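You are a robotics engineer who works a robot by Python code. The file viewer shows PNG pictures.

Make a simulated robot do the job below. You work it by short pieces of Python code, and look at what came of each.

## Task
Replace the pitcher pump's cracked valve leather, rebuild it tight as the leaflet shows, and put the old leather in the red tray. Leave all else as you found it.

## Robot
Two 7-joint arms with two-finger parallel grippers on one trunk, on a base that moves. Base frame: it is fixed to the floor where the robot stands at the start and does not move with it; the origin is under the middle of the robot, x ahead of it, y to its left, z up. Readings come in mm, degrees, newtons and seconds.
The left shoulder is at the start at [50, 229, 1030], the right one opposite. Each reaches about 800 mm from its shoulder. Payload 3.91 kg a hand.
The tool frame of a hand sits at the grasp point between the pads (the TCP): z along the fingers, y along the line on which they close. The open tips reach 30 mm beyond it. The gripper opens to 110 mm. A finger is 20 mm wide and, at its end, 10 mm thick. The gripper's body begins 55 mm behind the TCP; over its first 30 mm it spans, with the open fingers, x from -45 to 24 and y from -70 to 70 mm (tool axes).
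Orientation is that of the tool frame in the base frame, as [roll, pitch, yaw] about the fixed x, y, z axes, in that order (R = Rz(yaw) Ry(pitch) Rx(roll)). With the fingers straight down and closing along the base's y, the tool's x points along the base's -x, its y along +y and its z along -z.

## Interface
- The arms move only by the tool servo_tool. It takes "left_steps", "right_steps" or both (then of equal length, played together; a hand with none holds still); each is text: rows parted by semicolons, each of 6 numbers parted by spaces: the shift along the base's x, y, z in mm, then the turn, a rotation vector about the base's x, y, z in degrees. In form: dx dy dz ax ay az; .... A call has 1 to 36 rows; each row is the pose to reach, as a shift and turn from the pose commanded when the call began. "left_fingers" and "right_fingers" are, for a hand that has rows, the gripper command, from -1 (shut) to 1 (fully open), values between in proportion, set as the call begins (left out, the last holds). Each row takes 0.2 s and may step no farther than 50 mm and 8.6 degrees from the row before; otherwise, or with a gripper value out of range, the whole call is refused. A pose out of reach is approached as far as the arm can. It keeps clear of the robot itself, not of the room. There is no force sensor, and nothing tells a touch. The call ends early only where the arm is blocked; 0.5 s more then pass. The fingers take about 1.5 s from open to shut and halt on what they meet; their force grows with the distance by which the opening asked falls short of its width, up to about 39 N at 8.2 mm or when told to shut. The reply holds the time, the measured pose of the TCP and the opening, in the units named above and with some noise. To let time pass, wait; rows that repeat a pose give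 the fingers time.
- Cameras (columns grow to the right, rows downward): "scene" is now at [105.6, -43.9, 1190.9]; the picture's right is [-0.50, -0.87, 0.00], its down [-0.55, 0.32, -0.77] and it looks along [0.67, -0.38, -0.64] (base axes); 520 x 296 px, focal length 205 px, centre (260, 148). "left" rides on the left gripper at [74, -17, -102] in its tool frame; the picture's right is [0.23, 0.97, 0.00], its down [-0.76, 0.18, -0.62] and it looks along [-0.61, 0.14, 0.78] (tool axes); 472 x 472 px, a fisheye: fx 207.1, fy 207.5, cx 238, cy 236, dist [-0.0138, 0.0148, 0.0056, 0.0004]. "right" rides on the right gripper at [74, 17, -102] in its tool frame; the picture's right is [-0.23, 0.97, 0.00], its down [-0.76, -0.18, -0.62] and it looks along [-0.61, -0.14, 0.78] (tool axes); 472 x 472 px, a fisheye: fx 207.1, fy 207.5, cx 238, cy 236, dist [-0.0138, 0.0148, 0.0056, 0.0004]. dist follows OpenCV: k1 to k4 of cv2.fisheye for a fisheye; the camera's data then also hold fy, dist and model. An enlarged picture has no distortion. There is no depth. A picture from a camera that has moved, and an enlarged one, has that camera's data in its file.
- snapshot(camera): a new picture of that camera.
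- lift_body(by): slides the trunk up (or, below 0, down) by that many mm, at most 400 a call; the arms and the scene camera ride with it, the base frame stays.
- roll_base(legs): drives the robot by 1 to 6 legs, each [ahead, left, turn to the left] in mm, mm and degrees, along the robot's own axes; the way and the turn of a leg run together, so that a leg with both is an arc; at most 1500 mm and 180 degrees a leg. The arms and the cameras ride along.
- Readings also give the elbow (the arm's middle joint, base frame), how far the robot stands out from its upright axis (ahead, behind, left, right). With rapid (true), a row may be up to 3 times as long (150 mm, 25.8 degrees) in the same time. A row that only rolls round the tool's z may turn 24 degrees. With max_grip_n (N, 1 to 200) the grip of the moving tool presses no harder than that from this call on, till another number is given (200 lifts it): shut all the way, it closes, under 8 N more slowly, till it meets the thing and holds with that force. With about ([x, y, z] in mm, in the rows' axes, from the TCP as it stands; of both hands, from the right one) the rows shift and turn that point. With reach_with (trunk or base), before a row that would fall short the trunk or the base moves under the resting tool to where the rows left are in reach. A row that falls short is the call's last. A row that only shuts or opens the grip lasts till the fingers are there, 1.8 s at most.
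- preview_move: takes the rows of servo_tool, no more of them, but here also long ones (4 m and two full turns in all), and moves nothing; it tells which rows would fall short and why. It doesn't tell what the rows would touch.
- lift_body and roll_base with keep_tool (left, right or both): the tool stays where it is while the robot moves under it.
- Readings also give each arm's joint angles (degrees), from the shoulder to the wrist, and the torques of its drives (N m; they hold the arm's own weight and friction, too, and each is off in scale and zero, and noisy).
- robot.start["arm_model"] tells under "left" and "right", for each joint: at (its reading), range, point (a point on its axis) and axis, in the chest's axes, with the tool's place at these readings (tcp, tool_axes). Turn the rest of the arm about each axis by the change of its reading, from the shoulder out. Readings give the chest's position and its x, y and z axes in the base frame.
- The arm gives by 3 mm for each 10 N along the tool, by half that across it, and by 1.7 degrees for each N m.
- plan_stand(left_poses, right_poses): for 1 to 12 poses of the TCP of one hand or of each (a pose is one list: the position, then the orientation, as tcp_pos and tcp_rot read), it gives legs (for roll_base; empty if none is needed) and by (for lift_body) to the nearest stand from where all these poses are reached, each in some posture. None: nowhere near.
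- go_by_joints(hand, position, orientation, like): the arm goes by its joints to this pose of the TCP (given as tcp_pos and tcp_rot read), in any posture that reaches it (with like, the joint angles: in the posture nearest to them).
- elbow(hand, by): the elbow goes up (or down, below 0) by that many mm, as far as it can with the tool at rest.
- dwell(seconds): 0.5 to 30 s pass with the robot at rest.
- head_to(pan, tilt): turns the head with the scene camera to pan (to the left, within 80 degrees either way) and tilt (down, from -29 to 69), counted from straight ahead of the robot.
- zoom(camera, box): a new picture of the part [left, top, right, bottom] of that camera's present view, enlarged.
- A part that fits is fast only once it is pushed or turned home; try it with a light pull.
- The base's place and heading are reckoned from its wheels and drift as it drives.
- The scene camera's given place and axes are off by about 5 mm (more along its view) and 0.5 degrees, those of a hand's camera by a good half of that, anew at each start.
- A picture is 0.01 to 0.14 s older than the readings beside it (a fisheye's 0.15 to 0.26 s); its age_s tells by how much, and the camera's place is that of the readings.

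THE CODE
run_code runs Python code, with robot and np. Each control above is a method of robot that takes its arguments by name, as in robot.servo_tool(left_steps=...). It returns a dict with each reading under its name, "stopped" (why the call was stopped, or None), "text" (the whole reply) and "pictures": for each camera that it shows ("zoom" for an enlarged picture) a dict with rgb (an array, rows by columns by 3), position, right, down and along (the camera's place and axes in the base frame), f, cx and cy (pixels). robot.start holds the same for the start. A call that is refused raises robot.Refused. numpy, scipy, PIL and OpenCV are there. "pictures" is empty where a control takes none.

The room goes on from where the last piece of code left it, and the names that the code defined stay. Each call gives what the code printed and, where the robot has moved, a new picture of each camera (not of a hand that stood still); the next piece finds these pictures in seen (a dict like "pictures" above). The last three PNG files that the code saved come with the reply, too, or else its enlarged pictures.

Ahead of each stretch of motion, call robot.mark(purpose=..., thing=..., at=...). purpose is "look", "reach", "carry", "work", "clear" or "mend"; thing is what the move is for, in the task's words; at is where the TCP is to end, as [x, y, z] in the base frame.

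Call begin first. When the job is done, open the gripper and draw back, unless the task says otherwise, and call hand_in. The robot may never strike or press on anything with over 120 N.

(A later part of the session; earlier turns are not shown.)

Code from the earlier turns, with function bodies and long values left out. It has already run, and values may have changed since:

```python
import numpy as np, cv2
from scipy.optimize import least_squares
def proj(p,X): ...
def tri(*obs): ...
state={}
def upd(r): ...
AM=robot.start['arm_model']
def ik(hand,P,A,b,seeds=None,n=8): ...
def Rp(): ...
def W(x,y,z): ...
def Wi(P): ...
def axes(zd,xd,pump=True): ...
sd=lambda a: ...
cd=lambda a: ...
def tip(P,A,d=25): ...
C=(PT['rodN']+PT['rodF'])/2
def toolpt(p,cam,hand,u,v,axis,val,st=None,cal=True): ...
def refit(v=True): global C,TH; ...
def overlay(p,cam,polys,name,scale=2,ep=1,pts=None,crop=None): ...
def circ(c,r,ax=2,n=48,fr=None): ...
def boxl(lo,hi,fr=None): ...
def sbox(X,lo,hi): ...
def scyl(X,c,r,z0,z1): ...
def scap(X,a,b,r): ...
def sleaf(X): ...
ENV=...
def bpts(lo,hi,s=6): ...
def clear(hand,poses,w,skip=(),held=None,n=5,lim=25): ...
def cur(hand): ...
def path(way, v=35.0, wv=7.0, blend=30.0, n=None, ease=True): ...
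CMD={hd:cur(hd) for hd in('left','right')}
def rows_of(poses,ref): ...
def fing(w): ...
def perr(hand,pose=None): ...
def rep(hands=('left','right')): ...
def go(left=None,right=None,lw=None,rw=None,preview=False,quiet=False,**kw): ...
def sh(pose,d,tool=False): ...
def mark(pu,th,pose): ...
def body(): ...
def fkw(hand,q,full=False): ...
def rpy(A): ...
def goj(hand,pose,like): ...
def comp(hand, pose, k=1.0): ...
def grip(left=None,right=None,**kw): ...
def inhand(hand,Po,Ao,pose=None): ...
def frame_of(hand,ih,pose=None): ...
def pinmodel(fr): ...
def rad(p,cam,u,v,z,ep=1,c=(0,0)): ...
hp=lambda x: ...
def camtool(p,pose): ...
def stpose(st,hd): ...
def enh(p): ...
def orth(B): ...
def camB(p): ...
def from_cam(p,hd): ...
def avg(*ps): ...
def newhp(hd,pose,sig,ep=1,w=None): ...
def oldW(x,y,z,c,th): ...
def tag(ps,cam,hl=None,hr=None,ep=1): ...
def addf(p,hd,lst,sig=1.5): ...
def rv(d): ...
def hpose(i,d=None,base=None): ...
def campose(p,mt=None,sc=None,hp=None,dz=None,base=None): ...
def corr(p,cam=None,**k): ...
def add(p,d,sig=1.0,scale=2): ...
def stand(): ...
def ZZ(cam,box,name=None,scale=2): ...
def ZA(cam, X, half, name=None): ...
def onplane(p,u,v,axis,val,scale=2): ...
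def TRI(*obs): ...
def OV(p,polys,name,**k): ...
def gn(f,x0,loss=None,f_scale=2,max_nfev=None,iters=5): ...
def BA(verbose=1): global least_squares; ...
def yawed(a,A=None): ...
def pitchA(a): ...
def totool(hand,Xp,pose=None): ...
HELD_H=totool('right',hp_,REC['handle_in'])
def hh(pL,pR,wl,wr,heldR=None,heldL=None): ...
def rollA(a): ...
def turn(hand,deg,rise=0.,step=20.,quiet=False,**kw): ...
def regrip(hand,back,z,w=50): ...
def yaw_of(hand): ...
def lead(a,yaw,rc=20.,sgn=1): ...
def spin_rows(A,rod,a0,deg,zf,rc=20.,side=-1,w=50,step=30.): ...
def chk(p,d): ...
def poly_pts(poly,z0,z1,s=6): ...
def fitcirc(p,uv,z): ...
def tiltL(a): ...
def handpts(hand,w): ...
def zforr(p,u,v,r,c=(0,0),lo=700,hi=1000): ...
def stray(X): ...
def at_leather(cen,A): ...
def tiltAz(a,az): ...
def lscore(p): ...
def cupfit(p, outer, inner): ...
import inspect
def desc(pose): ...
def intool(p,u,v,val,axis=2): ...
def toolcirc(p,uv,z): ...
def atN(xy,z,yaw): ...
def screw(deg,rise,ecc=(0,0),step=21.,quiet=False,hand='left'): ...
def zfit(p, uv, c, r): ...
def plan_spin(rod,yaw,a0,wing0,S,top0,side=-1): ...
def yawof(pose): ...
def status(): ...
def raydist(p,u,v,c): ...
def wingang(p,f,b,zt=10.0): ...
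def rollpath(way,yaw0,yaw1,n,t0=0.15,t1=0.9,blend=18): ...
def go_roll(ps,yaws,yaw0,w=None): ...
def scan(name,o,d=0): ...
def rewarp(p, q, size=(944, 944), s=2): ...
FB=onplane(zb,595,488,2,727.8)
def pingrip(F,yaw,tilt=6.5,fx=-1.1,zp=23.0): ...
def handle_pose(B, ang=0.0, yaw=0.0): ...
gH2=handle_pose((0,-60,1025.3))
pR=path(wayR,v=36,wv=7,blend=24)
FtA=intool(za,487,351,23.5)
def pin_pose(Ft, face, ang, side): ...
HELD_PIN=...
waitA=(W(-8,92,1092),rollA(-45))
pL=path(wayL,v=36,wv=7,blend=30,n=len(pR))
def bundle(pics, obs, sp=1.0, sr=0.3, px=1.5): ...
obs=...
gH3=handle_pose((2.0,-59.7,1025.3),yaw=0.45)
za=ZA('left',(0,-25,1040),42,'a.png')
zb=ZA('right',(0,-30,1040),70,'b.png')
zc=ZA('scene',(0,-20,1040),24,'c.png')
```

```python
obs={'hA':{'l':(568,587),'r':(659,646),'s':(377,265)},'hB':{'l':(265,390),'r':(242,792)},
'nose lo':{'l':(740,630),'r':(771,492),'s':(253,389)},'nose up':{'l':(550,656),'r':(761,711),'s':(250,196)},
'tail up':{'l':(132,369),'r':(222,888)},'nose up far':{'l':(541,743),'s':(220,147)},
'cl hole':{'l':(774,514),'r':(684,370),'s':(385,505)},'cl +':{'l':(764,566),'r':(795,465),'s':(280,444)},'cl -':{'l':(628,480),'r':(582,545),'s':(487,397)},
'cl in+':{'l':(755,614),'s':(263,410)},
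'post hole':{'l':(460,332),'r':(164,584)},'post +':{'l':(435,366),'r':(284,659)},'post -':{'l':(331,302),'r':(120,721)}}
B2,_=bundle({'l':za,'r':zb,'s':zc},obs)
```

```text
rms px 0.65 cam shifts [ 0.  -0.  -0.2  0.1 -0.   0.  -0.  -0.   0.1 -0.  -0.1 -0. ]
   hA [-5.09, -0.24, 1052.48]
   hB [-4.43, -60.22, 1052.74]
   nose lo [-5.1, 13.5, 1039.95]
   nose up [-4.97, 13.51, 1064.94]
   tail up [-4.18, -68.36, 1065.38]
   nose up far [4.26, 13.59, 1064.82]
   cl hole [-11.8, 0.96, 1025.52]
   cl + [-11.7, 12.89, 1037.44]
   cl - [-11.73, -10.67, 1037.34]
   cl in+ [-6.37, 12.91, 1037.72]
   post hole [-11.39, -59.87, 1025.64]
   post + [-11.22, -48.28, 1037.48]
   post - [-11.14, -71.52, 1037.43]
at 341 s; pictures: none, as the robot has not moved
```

```python
gH4=sh(gH3,(-0.25,0.3,0.3))
tq0=np.array(state['right_joint torques'])
go(right=[sh(gH4,(0,0,z)) for z in (26,24,21.5,19)])
print(np.round(np.array(state['right_joint torques'])-tq0,2))
if perr('right')[0][2]<2.8 and np.abs(perr('right')[1]).max()<0.6:
    go(right=[sh(gH4,(0,0,z)) for z in (15,10,5,1.5,0)])
    print(np.round(np.array(state['right_joint torques'])-tq0,2))
upd(robot.dwell(seconds=0.5))
za=ZA('left',(0,-25,1030),42,'a.png'); zb=ZA('right',(0,-30,1025),70,'b.png'); zc=ZA('scene',(0,-10,1025),20,'c.png')
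```

```text
right tcp(pump) [ -24.    -63.24 1090.1 ] w 19.4 meas-cmd [ 0.42 -0.69 -0.02] [-0.14  0.24  0.17] q [69, 48, -86, 133, -17, -66, 93]
t 342.5 stopped None chest z 1170.5
[ 0.7  0.7  0.1 -0.1  0.   0.1  0.1]
right tcp(pump) [ -24.2   -62.46 1071.7 ] w 19.3 meas-cmd [0.22 0.09 0.58] [-0.03  0.11  0.17] q [67, 48, -88, 132, -22, -66, 95]
t 343.6 stopped None chest z 1168.8
[ 0.1  0.1 -0.1  0.4  0.1 -0.  -0. ]
at 344 s; pictures: scene, right, a.png, b.png, c.png
```

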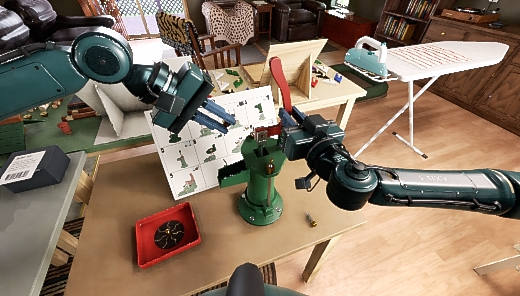

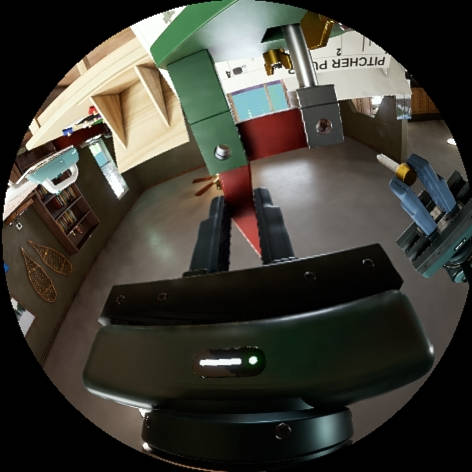

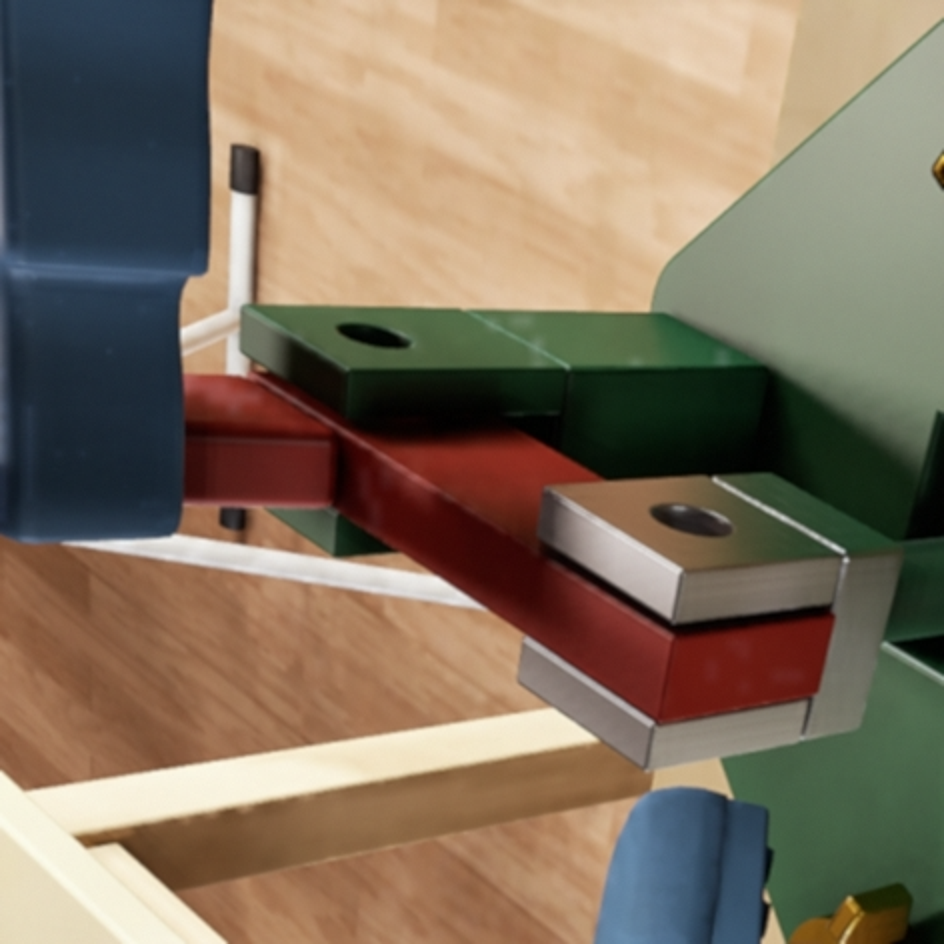

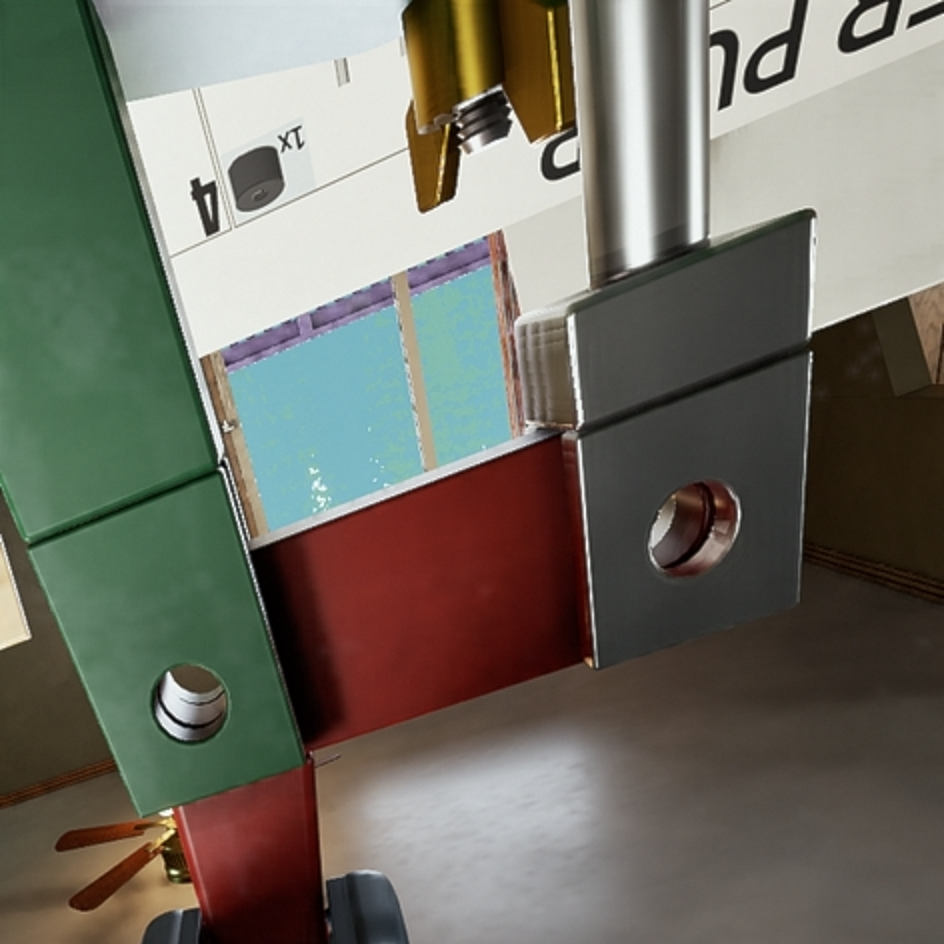

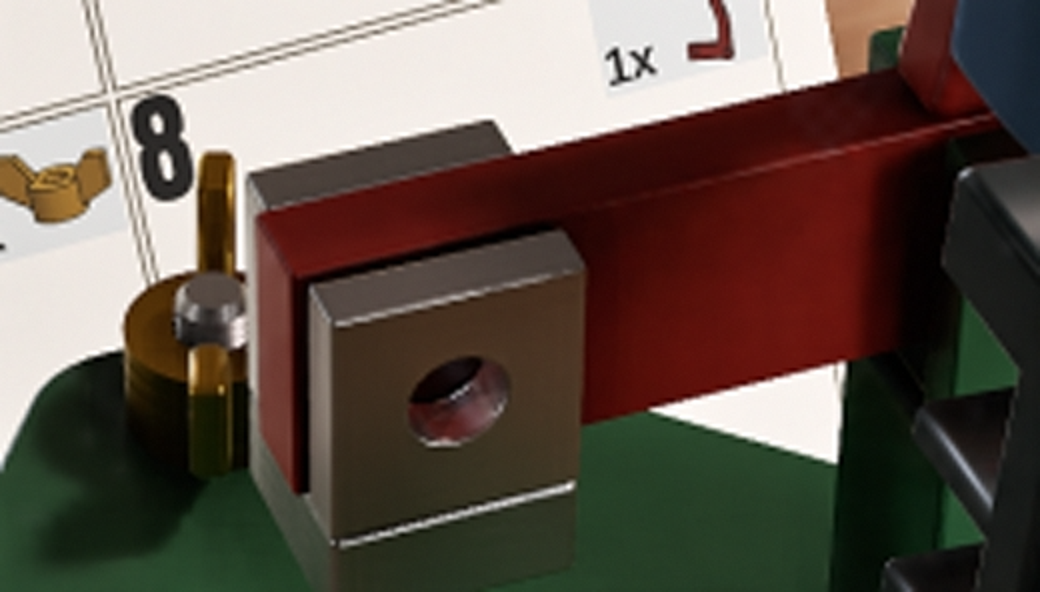

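```python
from scipy.spatial import cKDTree
Hw=((HELD_H@pitchA(90).T+sh(gH4,(0,1,0))[0])-C)@Rp(); print(Hw.min(0),Hw.max(0))
_kt=cKDTree(Hw); ENV['handle']=lambda X:_kt.query(X)[0]-1
gBp=pingrip((FB+[-0.4,0.3,0]),-1.5,fx=-1.3); print(desc(gBp))
wayR=[gH4,sh(gH4,(-46,-4,2)),(W(-105,-140,1010),pitchA(55)),(W(-127,-135,870),pitchA(8)),sh(gBp,(0,0,40)),gBp]
dR=path(wayR,v=4,wv=1,blend=20,ease=False); print(clear('right',dR,40,lim=30,n=8))
pR=path(wayR,v=36,wv=7.5,blend=20)
preA=pin_pose(FtA,(-66,0.9,1025.3),45,1)
wayL=[waitA,sh(preA,(-6,40,25)),preA]
dL=path(wayL,v=4,blend=20,ease=False); print(clear('left',dL,15,held=HELD_PIN,lim=25,n=8))
pL=path(wayL,blend=20,n=9); pL=[waitA]*(len(pR)-9)+pL
print(len(pR),hh(pL,pR,15,40,heldL=HELD_PIN))
homeA=pin_pose(FtA,(-22.5,0.9,1025.3),45,1); print(clear('left',[homeA],34,lim=25,n=8))
go(left=pL,right=pR,preview=True)
```

```text
[  -3.2  -72.7 1003.1] [   6.8   15.3 1193.1]
P [-127.1 -127.3  750.8]  x [-1.   0.   0.1] y [0. 1. 0.] z [-0.1  0.  -1. ]
[('finger/table', 1.3, 124), ('finger/handle', 2.5, 1), ('wrist/cap', 4.7, 119), ('finger/pinB', 8.2, 122), ('finger/post', 23.8, 0), ('body/cap', 25.1, 105)]
[('held/clevis', 4.6, 31), ('held/handle', 11.9, 31), ('finger/nutN', 21.3, 31)]
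18 (np.float64(87.3), 15)
[('finger/clevis', 2.6, 0), ('finger/handle', 9.9, 0), ('finger/nutN', 18.5, 0)]
18 rows: every row is in reach
at 344 s; pictures: scene
```

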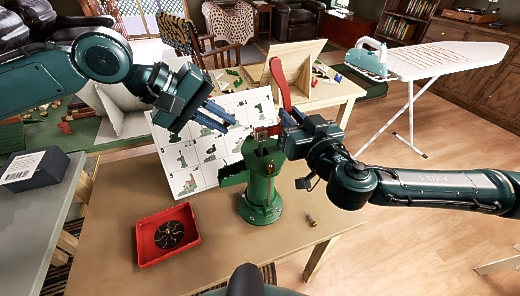

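```python
wayR=[gH4,sh(gH4,(-50,1,2)),(W(-108,-140,1010),pitchA(55)),(W(-129,-137,870),pitchA(8)),sh(gBp,(0,0,40)),gBp]
dR=path(wayR,v=4,wv=1,blend=18,ease=False); print(clear('right',dR,42,lim=30,n=3))
pR=path(wayR,v=36,wv=7.5,blend=18)
pL=path(wayL,blend=20,n=9); pL=[waitA]*(len(pR)-9)+pL
mark('clear','handle',sh(gH4,(-50,0,2)))
go(right=[sh(gH4,(0,0,-0.4))],rw=42)
mark('reach','pin',gBp)
go(left=pL,right=pR)
upd(robot.dwell(seconds=0.5))
za=ZA('left',(-25,0,1025),45,'a.png'); zb=ZA('right',(-115,-128,727),45,'b.png'); zc=ZA('scene',(-20,-25,1025),30,'c.png')
```

```text
[('finger/table', 1.3, 125), ('finger/handle', 4.1, 0), ('wrist/cap', 4.7, 120)]
right tcp(pump) [ -24.12  -62.35 1072.  ] w 42.3 meas-cmd [0.31 0.2  1.28] [-0.03  0.11  0.07] q [67, 48, -88, 132, -22, -65, 95]
t 344.9 stopped None chest z 1168.8
left tcp(pump) [  -8.13   90.87 1092.6 ] w 14.6 meas-cmd [59.52 73.3  50.74] [ 0.3   0.1  -0.19] q [88, 49, -77, 114, 100, -57, 82]
right tcp(pump) [ -85.6   -89.48 1050.4 ] w 42.3 meas-cmd [ 41.5   37.84 299.6 ] [  1.3  -84.06  -1.11] q [69, 60, -89, 144, -8, -66, 90]
t 346.1 stopped None chest z 1169.1
at 347 s; pictures: scene, right, a.png, b.png, c.png
```

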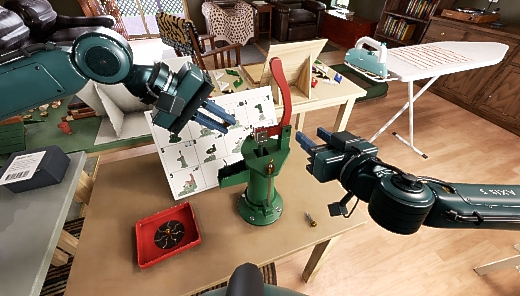

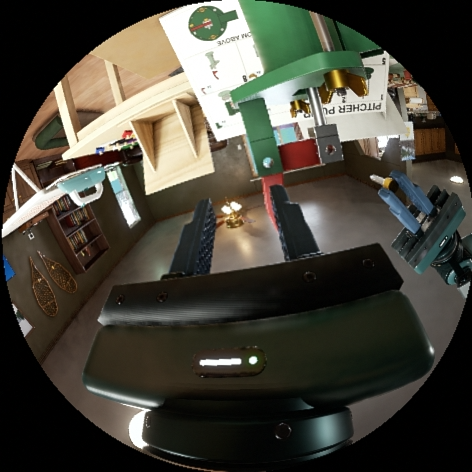

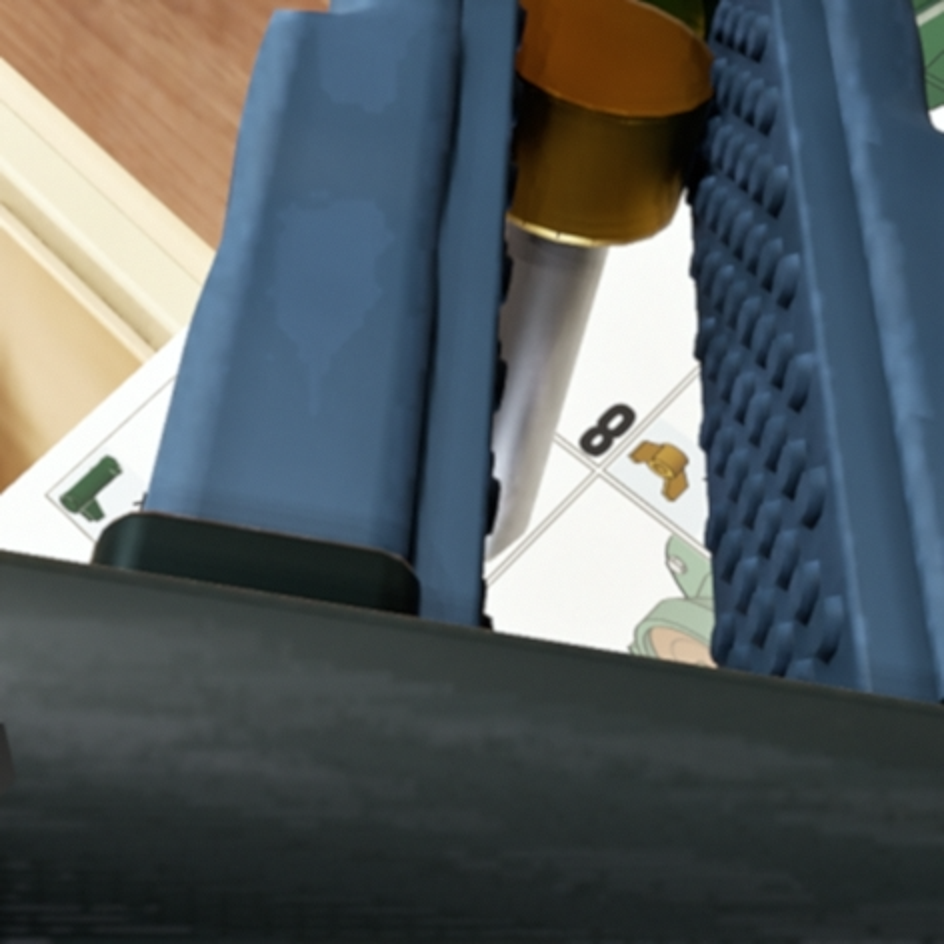

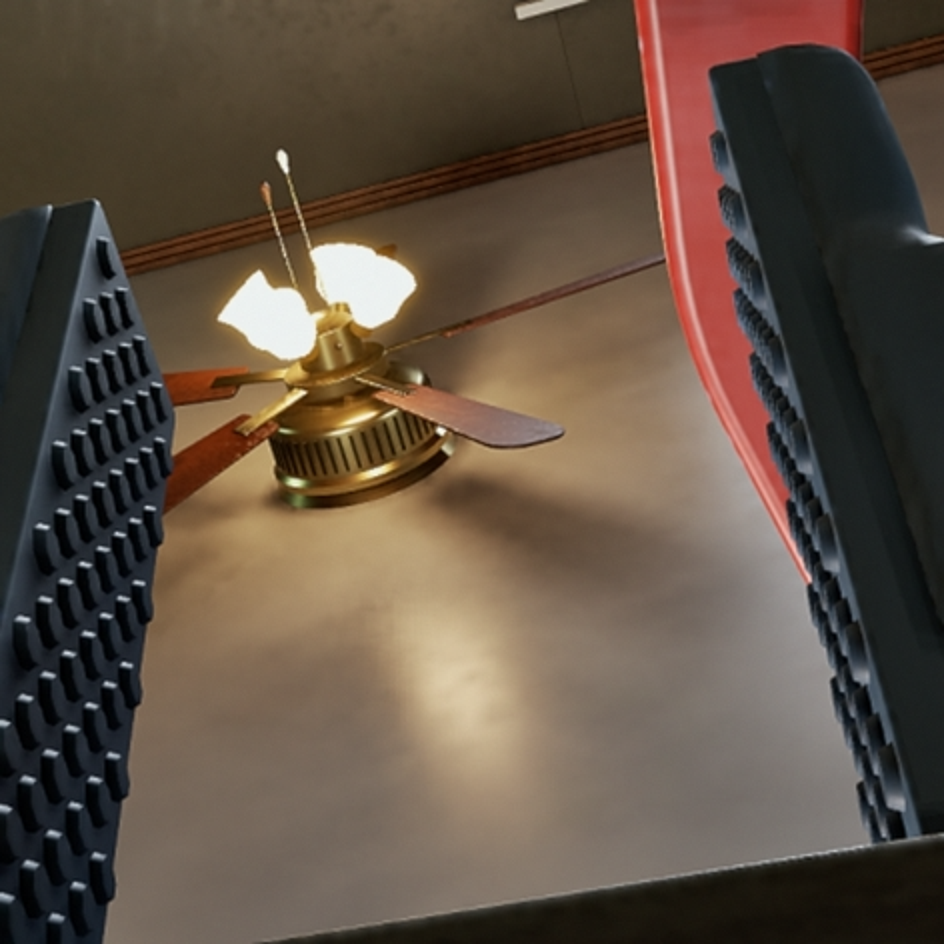

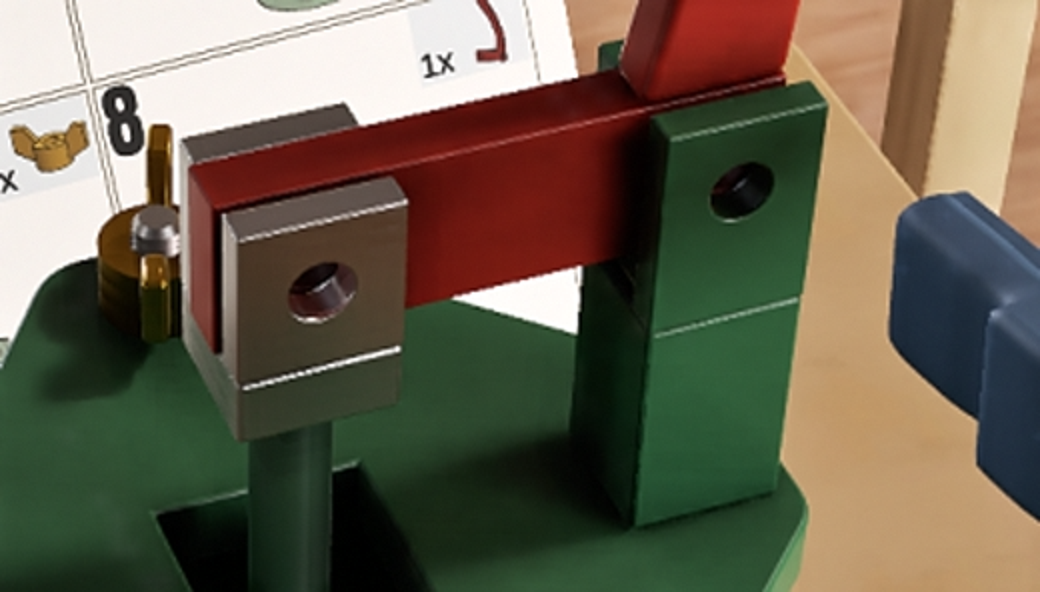

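```python
for k,v in state.items():
    if k not in('pictures',): print(k,':',v)
print(AM['right']['range'])
for i in range(6): print(i,desc(pR[i]))
print(desc(cur('right')))
```

```text
stopped : None
time_s : 346.6
left_tcp_pos : [535.1, -186.5, 1092.7]
left_tcp_rot : [-135.3, -0.1, 172.6]
left_width : 14.6
left_joint angles : [88.5, 48.5, -77.0, 113.5, 99.6, -56.8, 81.9]
left_joint torques : [11.57, -1.38, 6.25, -1.13, 0.08, 0.77, 0.06]
left_elbow : [533.9, 240.3, 1167.1]
right_tcp_pos : [435.9, -355.7, 1050.6]
right_tcp_rot : [166.0, 77.4, 158.8]
right_width : 42.3
right_joint angles : [68.9, 60.1, -89.2, 144.0, -7.7, -65.9, 89.5]
right_joint torques : [8.04, 1.2, 5.25, 1.23, -0.81, -0.05, -0.06]
right_elbow : [77.4, -578.6, 1106.9]
trunk travel left (down, up) : [-391.0, 112.0]
robot x, y, heading : [100.8, -47.6, -25.3]
stands out : [486.0, 295.0, 513.0, 546.0]
chest position : [98.7, -50.3, 1169.1]
chest axes : [[0.9049, -0.4255, 0.0], [0.4255, 0.9049, 0.0], [0.0, 0.0, 1.0]]
head pan, tilt : [-3.0, 43.0]
arm_model : {'left': {'at': [84.93, -2.69, -64.17, 83.63, 81.33, -115.17, 83.23], 'range': [[-66.0, 170.0], [-23.0, 147.0], [-147.0, 147.0], [2.0, 144.0], [-164.0, 164.0], [-115.0, 115.0], [-172.0, 172.0]], 'point': [[50.0, 164.6, 0.0], [50.0, 229.0, 0.0], [142.5, 224.6, -8.2], [358.4, 196.5, -18.6], [388.4, 111.2, 19.5], [410.2, -72.1, 106.2], [410.2, -72.1, 51.2]], 'axis': [[0.0, -1.0, 0.0], [0.0884, 0.0, 0.9961], [-0.995, 0.047, 0.0883], [-0.0999, -0.4352, -0.8948], [-0.1069, 0.8988, -0.4252], [-0.993, -0.1182, -0.0002], [-0.0002, -0.0001, 1.0]], 'slides': [False, False, False, False, False, False, False], 'tcp': [410.2, -72.1, -83.8], 'tool_axes': [[-1.0, -0.0002, -0.0002], [-0.0002, 1.0, 0.0001], [0.0002, 0.0001, -1.0]]}, 'right': {'at': [-2.6, 112.41, 15.52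, 100.64, 114.54, -97.44, 15.85], 'range': [[-66.0, 170.0], [-23.0, 147.0], [-147.0, 147.0], [2.0, 144.0], [-164.0, 164.0], [-115.0, 115.0], [-172.0, 172.0]], 'point': [[50.0, -164.6, 0.0], [50.0, -229.0, 0.0], [51.6, -315.0, 35.4], [74.8, -513.6, 122.1], [170.3, -505.3, 142.8], [364.9, -450.0, 169.3], [364.9, -450.0, 114.3]], 'axis': [[0.0, -1.0, 0.0], [-0.999, 0.0, 0.0454], [0.0173, -0.9245, 0.3808], [-0.227, 0.3673, 0.902], [0.9538, 0.271, 0.1297], [0.2733, -0.9619, 0.0], [0.0001, 0.0, -1.0]], 'slides': [False, False, False, False, False, False, False], 'tcp': [364.9, -450.0, -20.7], 'tool_axes': [[-1.0, -0.0001, -0.0001], [-0.0001, 1.0, 0.0], [0.0001, 0.0, -1.0]]}}
left joints allow a turn about the tool's z of : [250.0, -90.0]
right joints allow a turn about the tool's z of : [170.0, -300.0]
right hand out of reach, approached as far as the arm can : row 5 (row 5: joint 4 at its end (1 is at the shoulder); short by 22.0 mm and 7.0 degrees)
[[-66.0, 170.0], [-23.0, 147.0], [-147.0, 147.0], [2.0, 144.0], [-164.0, 164.0], [-115.0, 115.0], [-172.0, 172.0]]
0 P [ -36.6  -62.3 1071.6]  x [-0.   0.1 -1. ] y [-0.   1.   0.1] z [ 1.  0. -0.]
1 P [ -62.2  -62.1 1072.4]  x [-0.   0.1 -1. ] y [-0.   1.   0.1] z [ 1.  0. -0.]
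2 P [ -79.1  -72.4 1064.4]  x [-0.1  0.1 -1. ] y [-0.   1.   0.1] z [ 1.   0.  -0.1]
3 P [ -86.   -88.7 1051.3]  x [-0.2  0.1 -1. ] y [0.  1.  0.1] z [ 1.   0.  -0.2]
4 P [ -93.  -105.1 1038.1]  x [-0.3  0.  -0.9] y [0. 1. 0.] z [ 0.9  0.  -0.3]
5 P [-100.  -121.4 1025. ]  x [-0.5  0.  -0.9] y [0. 1. 0.] z [ 0.9  0.  -0.5]
P [ -85.3  -89.4 1050.6]  x [-0.2  0.1 -1. ] y [0.  1.  0.1] z [ 1.   0.  -0.2]
at 347 s; pictures: none, as the robot has not moved
```

```python
CMD['left']=waitA; CMD['right']=pR[3]
hovB=sh(gBp,(0,0,55))
wayR=[pR[3],(W(-62,-165,1025),pitchA(58)),(W(-95,-165,915),pitchA(20)),sh(hovB,(0,-3,25)),hovB]
pR2=path(wayR,v=36,wv=7.5,blend=22); print(len(pR2))
print(clear('right',path(wayR,v=4,wv=1,blend=22,ease=False),42,lim=40,n=6))
q=np.array(state['right_joint angles'])
for P,A in pR2:
    o=ik('right',P,A,body(),seeds=[q])[0]; q=o[3]; print(np.round(q).astype(int).tolist(),round(o[2],1))
pL=path(wayL,blend=20,n=9); pL=[waitA]*(len(pR2)-9)+pL
print(hh(pL,pR2,15,42,heldL=HELD_PIN))
go(left=pL,right=pR2,preview=True)
```

```text
15
[('body/cap', 11.8, 84), ('wrist/cap', 12.8, 92), ('finger/post', 36.8, 7)]
[47, 59, -64, 143, -1, -63, 74] 0.0
[42, 60, -55, 141, 10, -61, 65] 0.0
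[49, 63, -58, 137, 23, -59, 61] 0.0
[56, 65, -62, 133, 33, -59, 56] 0.0
[60, 65, -67, 131, 40, -61, 53] 0.0
[64, 64, -71, 129, 46, -64, 51] 0.0
[67, 62, -75, 126, 52, -67, 50] 0.0
[70, 60, -79, 123, 57, -69, 48] 0.0
[72, 58, -83, 120, 62, -72, 46] 0.0
[74, 55, -87, 116, 66, -74, 46] 0.0
[74, 51, -91, 113, 70, -76, 46] 0.0
[75, 48, -94, 109, 74, -78, 46] 0.0
[74, 44, -96, 104, 77, -79, 45] 0.0
[71, 42, -96, 102, 77, -79, 45] 0.0
[70, 42, -96, 101, 76, -79, 45] 0.0
(np.float64(62.5), 14)
15 rows: every row is in reach
at 347 s; pictures: scene
```

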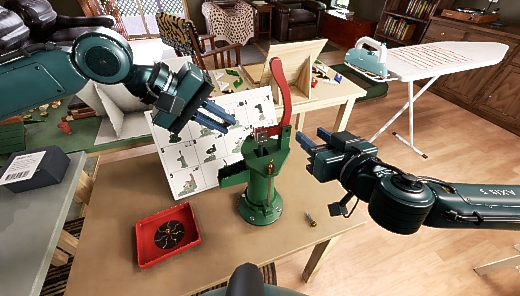

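```python
mark('reach','pin',gBp)
r=go(left=pL,right=pR2)
print([k for k in r if 'reach' in k])
upd(robot.dwell(seconds=0.5)); rep()
za=ZA('left',(-25,0,1025),45,'a.png'); zb=ZA('right',(-110,-128,727),36,'b.png'); zc=ZA('scene',(-25,-10,1025),24,'c.png')
```

```text
left tcp(pump) [ -68.26   18.05 1043.3 ] w 14.6 meas-cmd [-0.61  0.47  1.44] [-0.1   0.2  -0.09] q [85, 36, -84, 117, 80, -50, 102]
right tcp(pump) [-126.36 -128.21  804.2 ] w 42.3 meas-cmd [ 0.74 -0.88 -1.6 ] [ 0.1 -0.   0.1] q [76, 41, -104, 100, 79, -73, 46]
t 350.1 stopped None chest z 1170.6
[]
left tcp(pump) [ -68.37   18.13 1043.5 ] w 14.6 meas-cmd [-0.73  0.56  1.64] [-0.1   0.2  -0.09] q [85, 36, -84, 117, 80, -50, 102]
right tcp(pump) [-126.44 -128.32  804.4 ] w 42.3 meas-cmd [ 0.65 -0.99 -1.4 ] [ 0.1 -0.   0.1] q [76, 41, -104, 100, 79, -74, 46]
t 350.6 stopped None chest z 1170.6
at 351 s; pictures: scene, right, left, a.png, b.png, c.png
```

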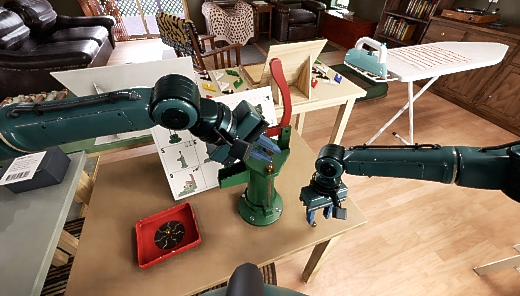

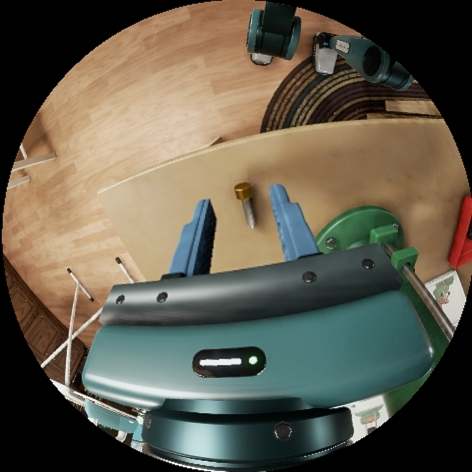

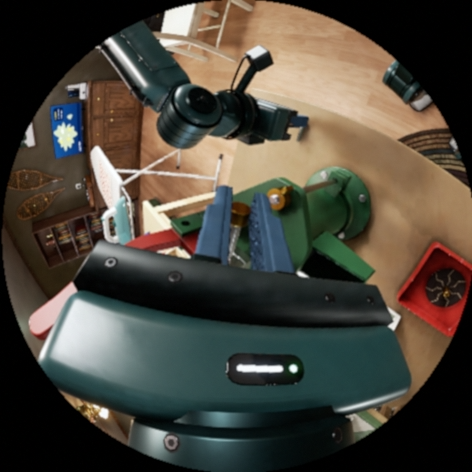

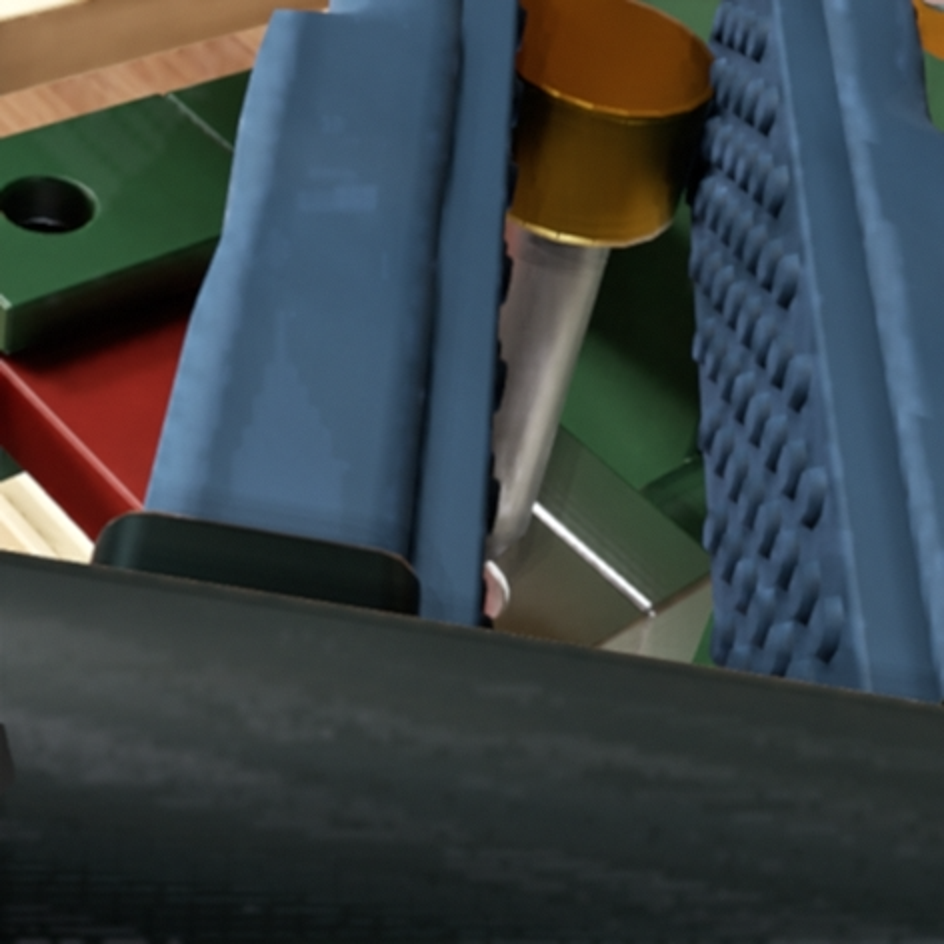

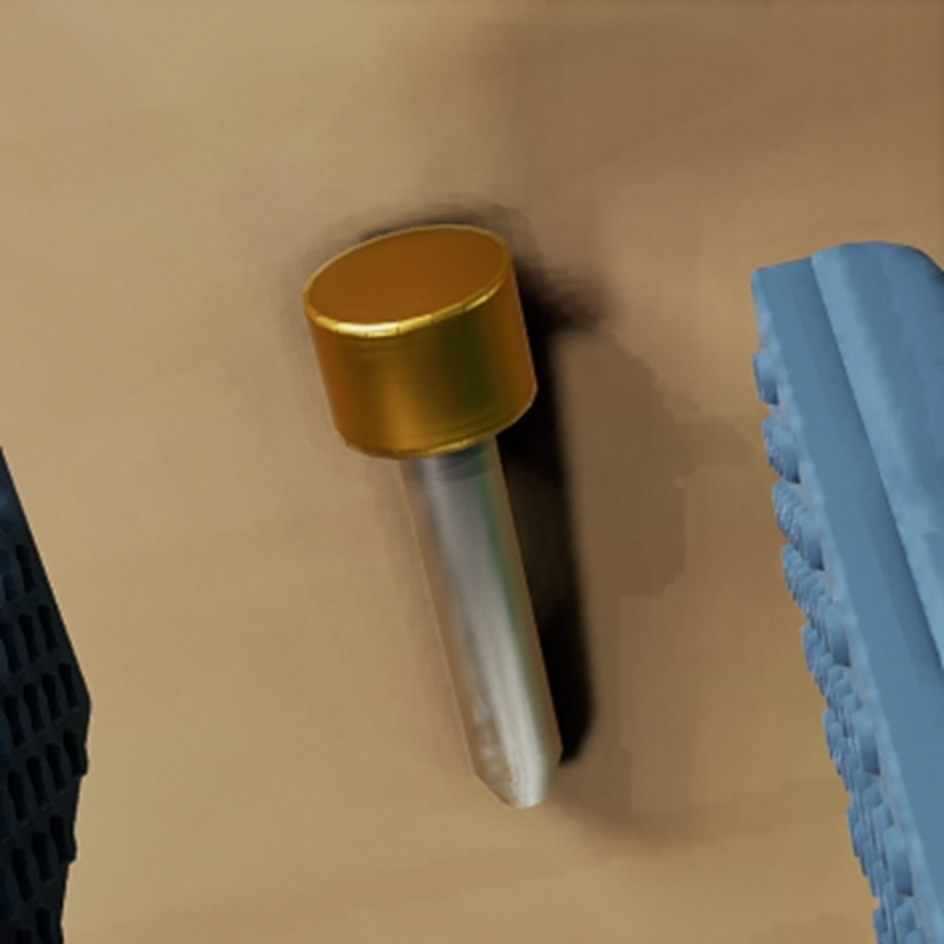

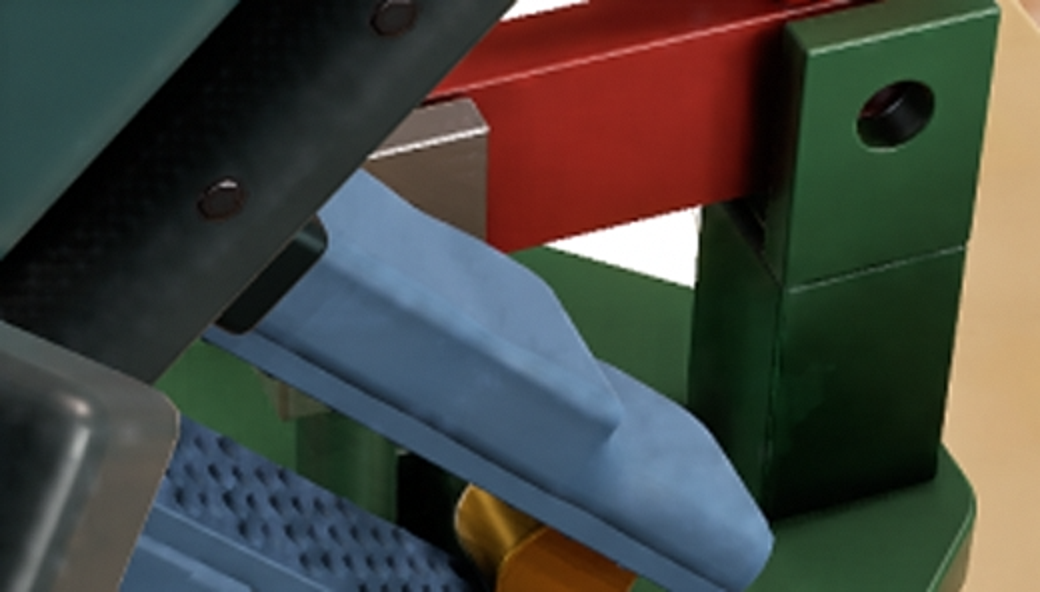

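```python
CMD['right']=sh(CMD['right'],(0.4,-0.6,-0.9))
zb['hp']['right']=stand()[1]
Fb=onplane(zb,408,280,2,727.8); Tb=onplane(zb,518,757,2,722.7); print(Fb,Tb,np.linalg.norm(Fb-Tb),np.degrees(np.arctan2(*(Tb-Fb)[[1,0]])))
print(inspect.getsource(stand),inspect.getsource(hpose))
gBp=pingrip(Fb,np.degrees(np.arctan2(*(Tb-Fb)[[1,0]])),fx=-1.5,zp=23.2); print(desc(gBp))
```

```text
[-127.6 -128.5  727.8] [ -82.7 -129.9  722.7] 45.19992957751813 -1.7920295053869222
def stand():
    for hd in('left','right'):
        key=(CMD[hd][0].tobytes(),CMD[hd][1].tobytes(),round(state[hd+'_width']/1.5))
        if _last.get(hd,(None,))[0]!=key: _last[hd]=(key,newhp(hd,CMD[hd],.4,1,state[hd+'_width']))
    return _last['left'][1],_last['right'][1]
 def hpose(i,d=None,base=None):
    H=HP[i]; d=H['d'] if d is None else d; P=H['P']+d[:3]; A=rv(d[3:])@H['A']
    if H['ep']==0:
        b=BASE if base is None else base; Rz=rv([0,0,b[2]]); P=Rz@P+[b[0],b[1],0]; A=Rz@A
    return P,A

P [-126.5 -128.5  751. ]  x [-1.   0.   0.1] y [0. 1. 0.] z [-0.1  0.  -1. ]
at 351 s; pictures: none, as the robot has not moved
```

```python
_go=go
def go(*a,**k):
    r=_go(*a,**k)
    if r:
        for kk in r:
            if 'reach' in kk: print('SHORT:',r[kk])
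    return r
go(right=path([CMD['right'],sh(gBp,(0,0,20)),gBp],n=5,blend=8),rw=34,quiet=True)
go(right=[gBp],rw=0)
ENV.pop('pinB',None)
upd(robot.dwell(seconds=0.5))
zb=ZA('right',(-115,-128,727),45,'b.png')
capP=np.array([(-76,-14),(-14,-76),(14,-76),(76,-14),(76,14),(14,46),(-14,46),(-76,14)],float)
def scap(X):
    d=np.full(len(X),-1e9)
    for a,b in zip(capP,np.roll(capP,-1,0)):
        n=np.array([b[1]-a[1],a[0]-b[0]]); n/=np.linalg.norm(n); d=np.maximum(d,(X[:,:2]-a)@n)
    q=np.stack([d,np.abs(X[:,2]-960)-6.2],1); return np.linalg.norm(np.maximum(q,0),axis=1)+np.minimum(q.max(1),0)
ENV['cap']=scap
FtB=np.array([-1.5,0,23.3])
for ang in (55,65,75):
    preB=pin_pose(FtB,(-66,-59.9,1025.3),ang,-1); homeB=pin_pose(FtB,(-22.3,-59.9,1025.3),ang,-1)
    print(ang,clear('right',[preB,homeB],15,lim=25),clear('right',[homeB],32,lim=25),hh([preA],[preB],15,15),hh([homeA],[preB],32,15),hh([homeA],[homeB],32,32))
```

```text
right tcp(pump) [-125.41 -128.49  751.  ] w 14.6 meas-cmd [ 1.08  0.03 -0.02] [ 0.11  0.2  -0.11] q [70, 38, -106, 93, 76, -68, 44]
t 352.7 stopped None chest z 1170.6
55 [('finger/post', 2.3, 1), ('finger/handle', 9.6, 1), ('body/handle', 20.9, 1)] [('finger/post', 2.3, 0), ('finger/handle', 9.6, 0), ('body/handle', 20.9, 0)] (np.float64(28.5), 0) (np.float64(32.5), 0) (np.float64(17.9), 0)
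65 [('finger/post', 2.3, 1), ('finger/handle', 9.6, 1)] [('finger/post', 2.3, 0), ('finger/handle', 9.6, 0)] (np.float64(30.9), 0) (np.float64(33.8), 0) (np.float64(22.0), 0)
75 [('finger/post', 2.3, 1), ('finger/handle', 9.6, 1)] [('finger/post', 2.3, 0), ('finger/handle', 9.6, 0)] (np.float64(33.7), 0) (np.float64(35.6), 0) (np.float64(26.3), 0)
at 353 s; pictures: scene, right, b.png
```

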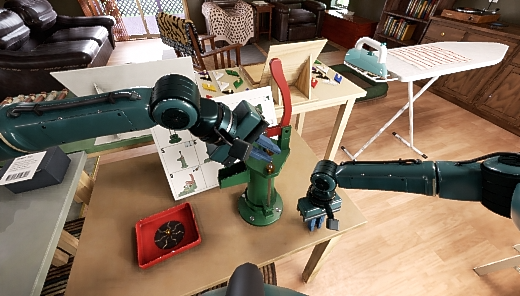

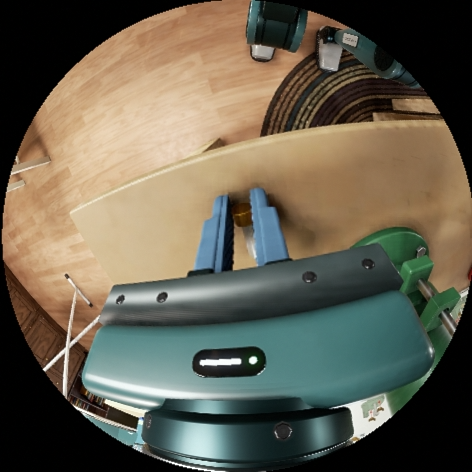

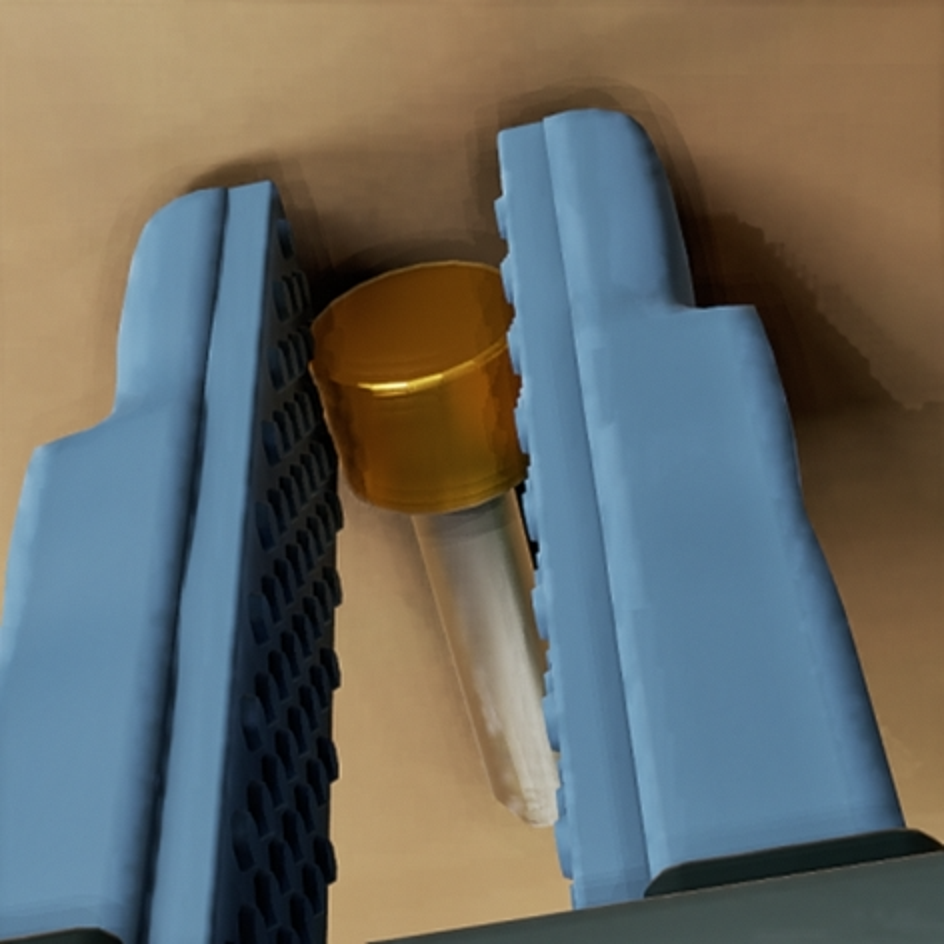

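```python
print(intool(zb,422,325,23.3),intool(zb,531,785,23.3)); FtB=intool(zb,422,325,23.3)
preB=pin_pose(FtB,(-66.5,-59.9,1025.3),65,-1)
wayR=[gBp,sh(gBp,(0,0,70)),(W(-115,-150,960),rollA(30)),sh(preB,(-10,-25,8)),preB]
print(clear('right',path(wayR,v=4,wv=1,blend=20,ease=False)[4:],15,held=HELD_PIN,lim=30,n=6))
pR=path(wayR,v=34,wv=7,blend=20); print(hh([preA],pR,15,15,heldR=HELD_PIN,heldL=HELD_PIN))
q=np.array(state['right_joint angles']); Q=[]
for P,A in pR: q=ik('right',P,A,body(),seeds=[q])[0][3]; Q.append(q)
print(np.round(np.min(Q,0)),np.round(np.max(Q,0)))
mark('carry','pin',preB)
go(right=pR)
upd(robot.dwell(seconds=0.5))
za=ZA('left',(-25,-60,1025),32,'a.png'); zb=ZA('right',(-25,0,1025),32,'b.png'); zc=ZA('scene',(-30,-55,1025),20,'c.png')
```

```text
[-0.2  0.4 23.3] [-46.4  -0.3  23.3]
[('held/post', 3.7, 91), ('held/handle', 11.0, 91), ('held/table', 19.6, 0), ('finger/table', 21.4, 0)]
(np.float64(31.0), 14)
[ 53.  40. -96.  90.  70. -86.  19.] [ 76.  58. -44. 105. 125. -76.  44.]
right tcp(pump) [ -65.09  -81.85 1034.4 ] w 14.5 meas-cmd [ 1.6  -0.68 -0.43] [ 0.    0.1  -0.09] q [72, 50, -76, 89, 142, -72, 10]
t 356.7 stopped None chest z 1173.3
at 357 s; pictures: scene, right, a.png, b.png, c.png
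```

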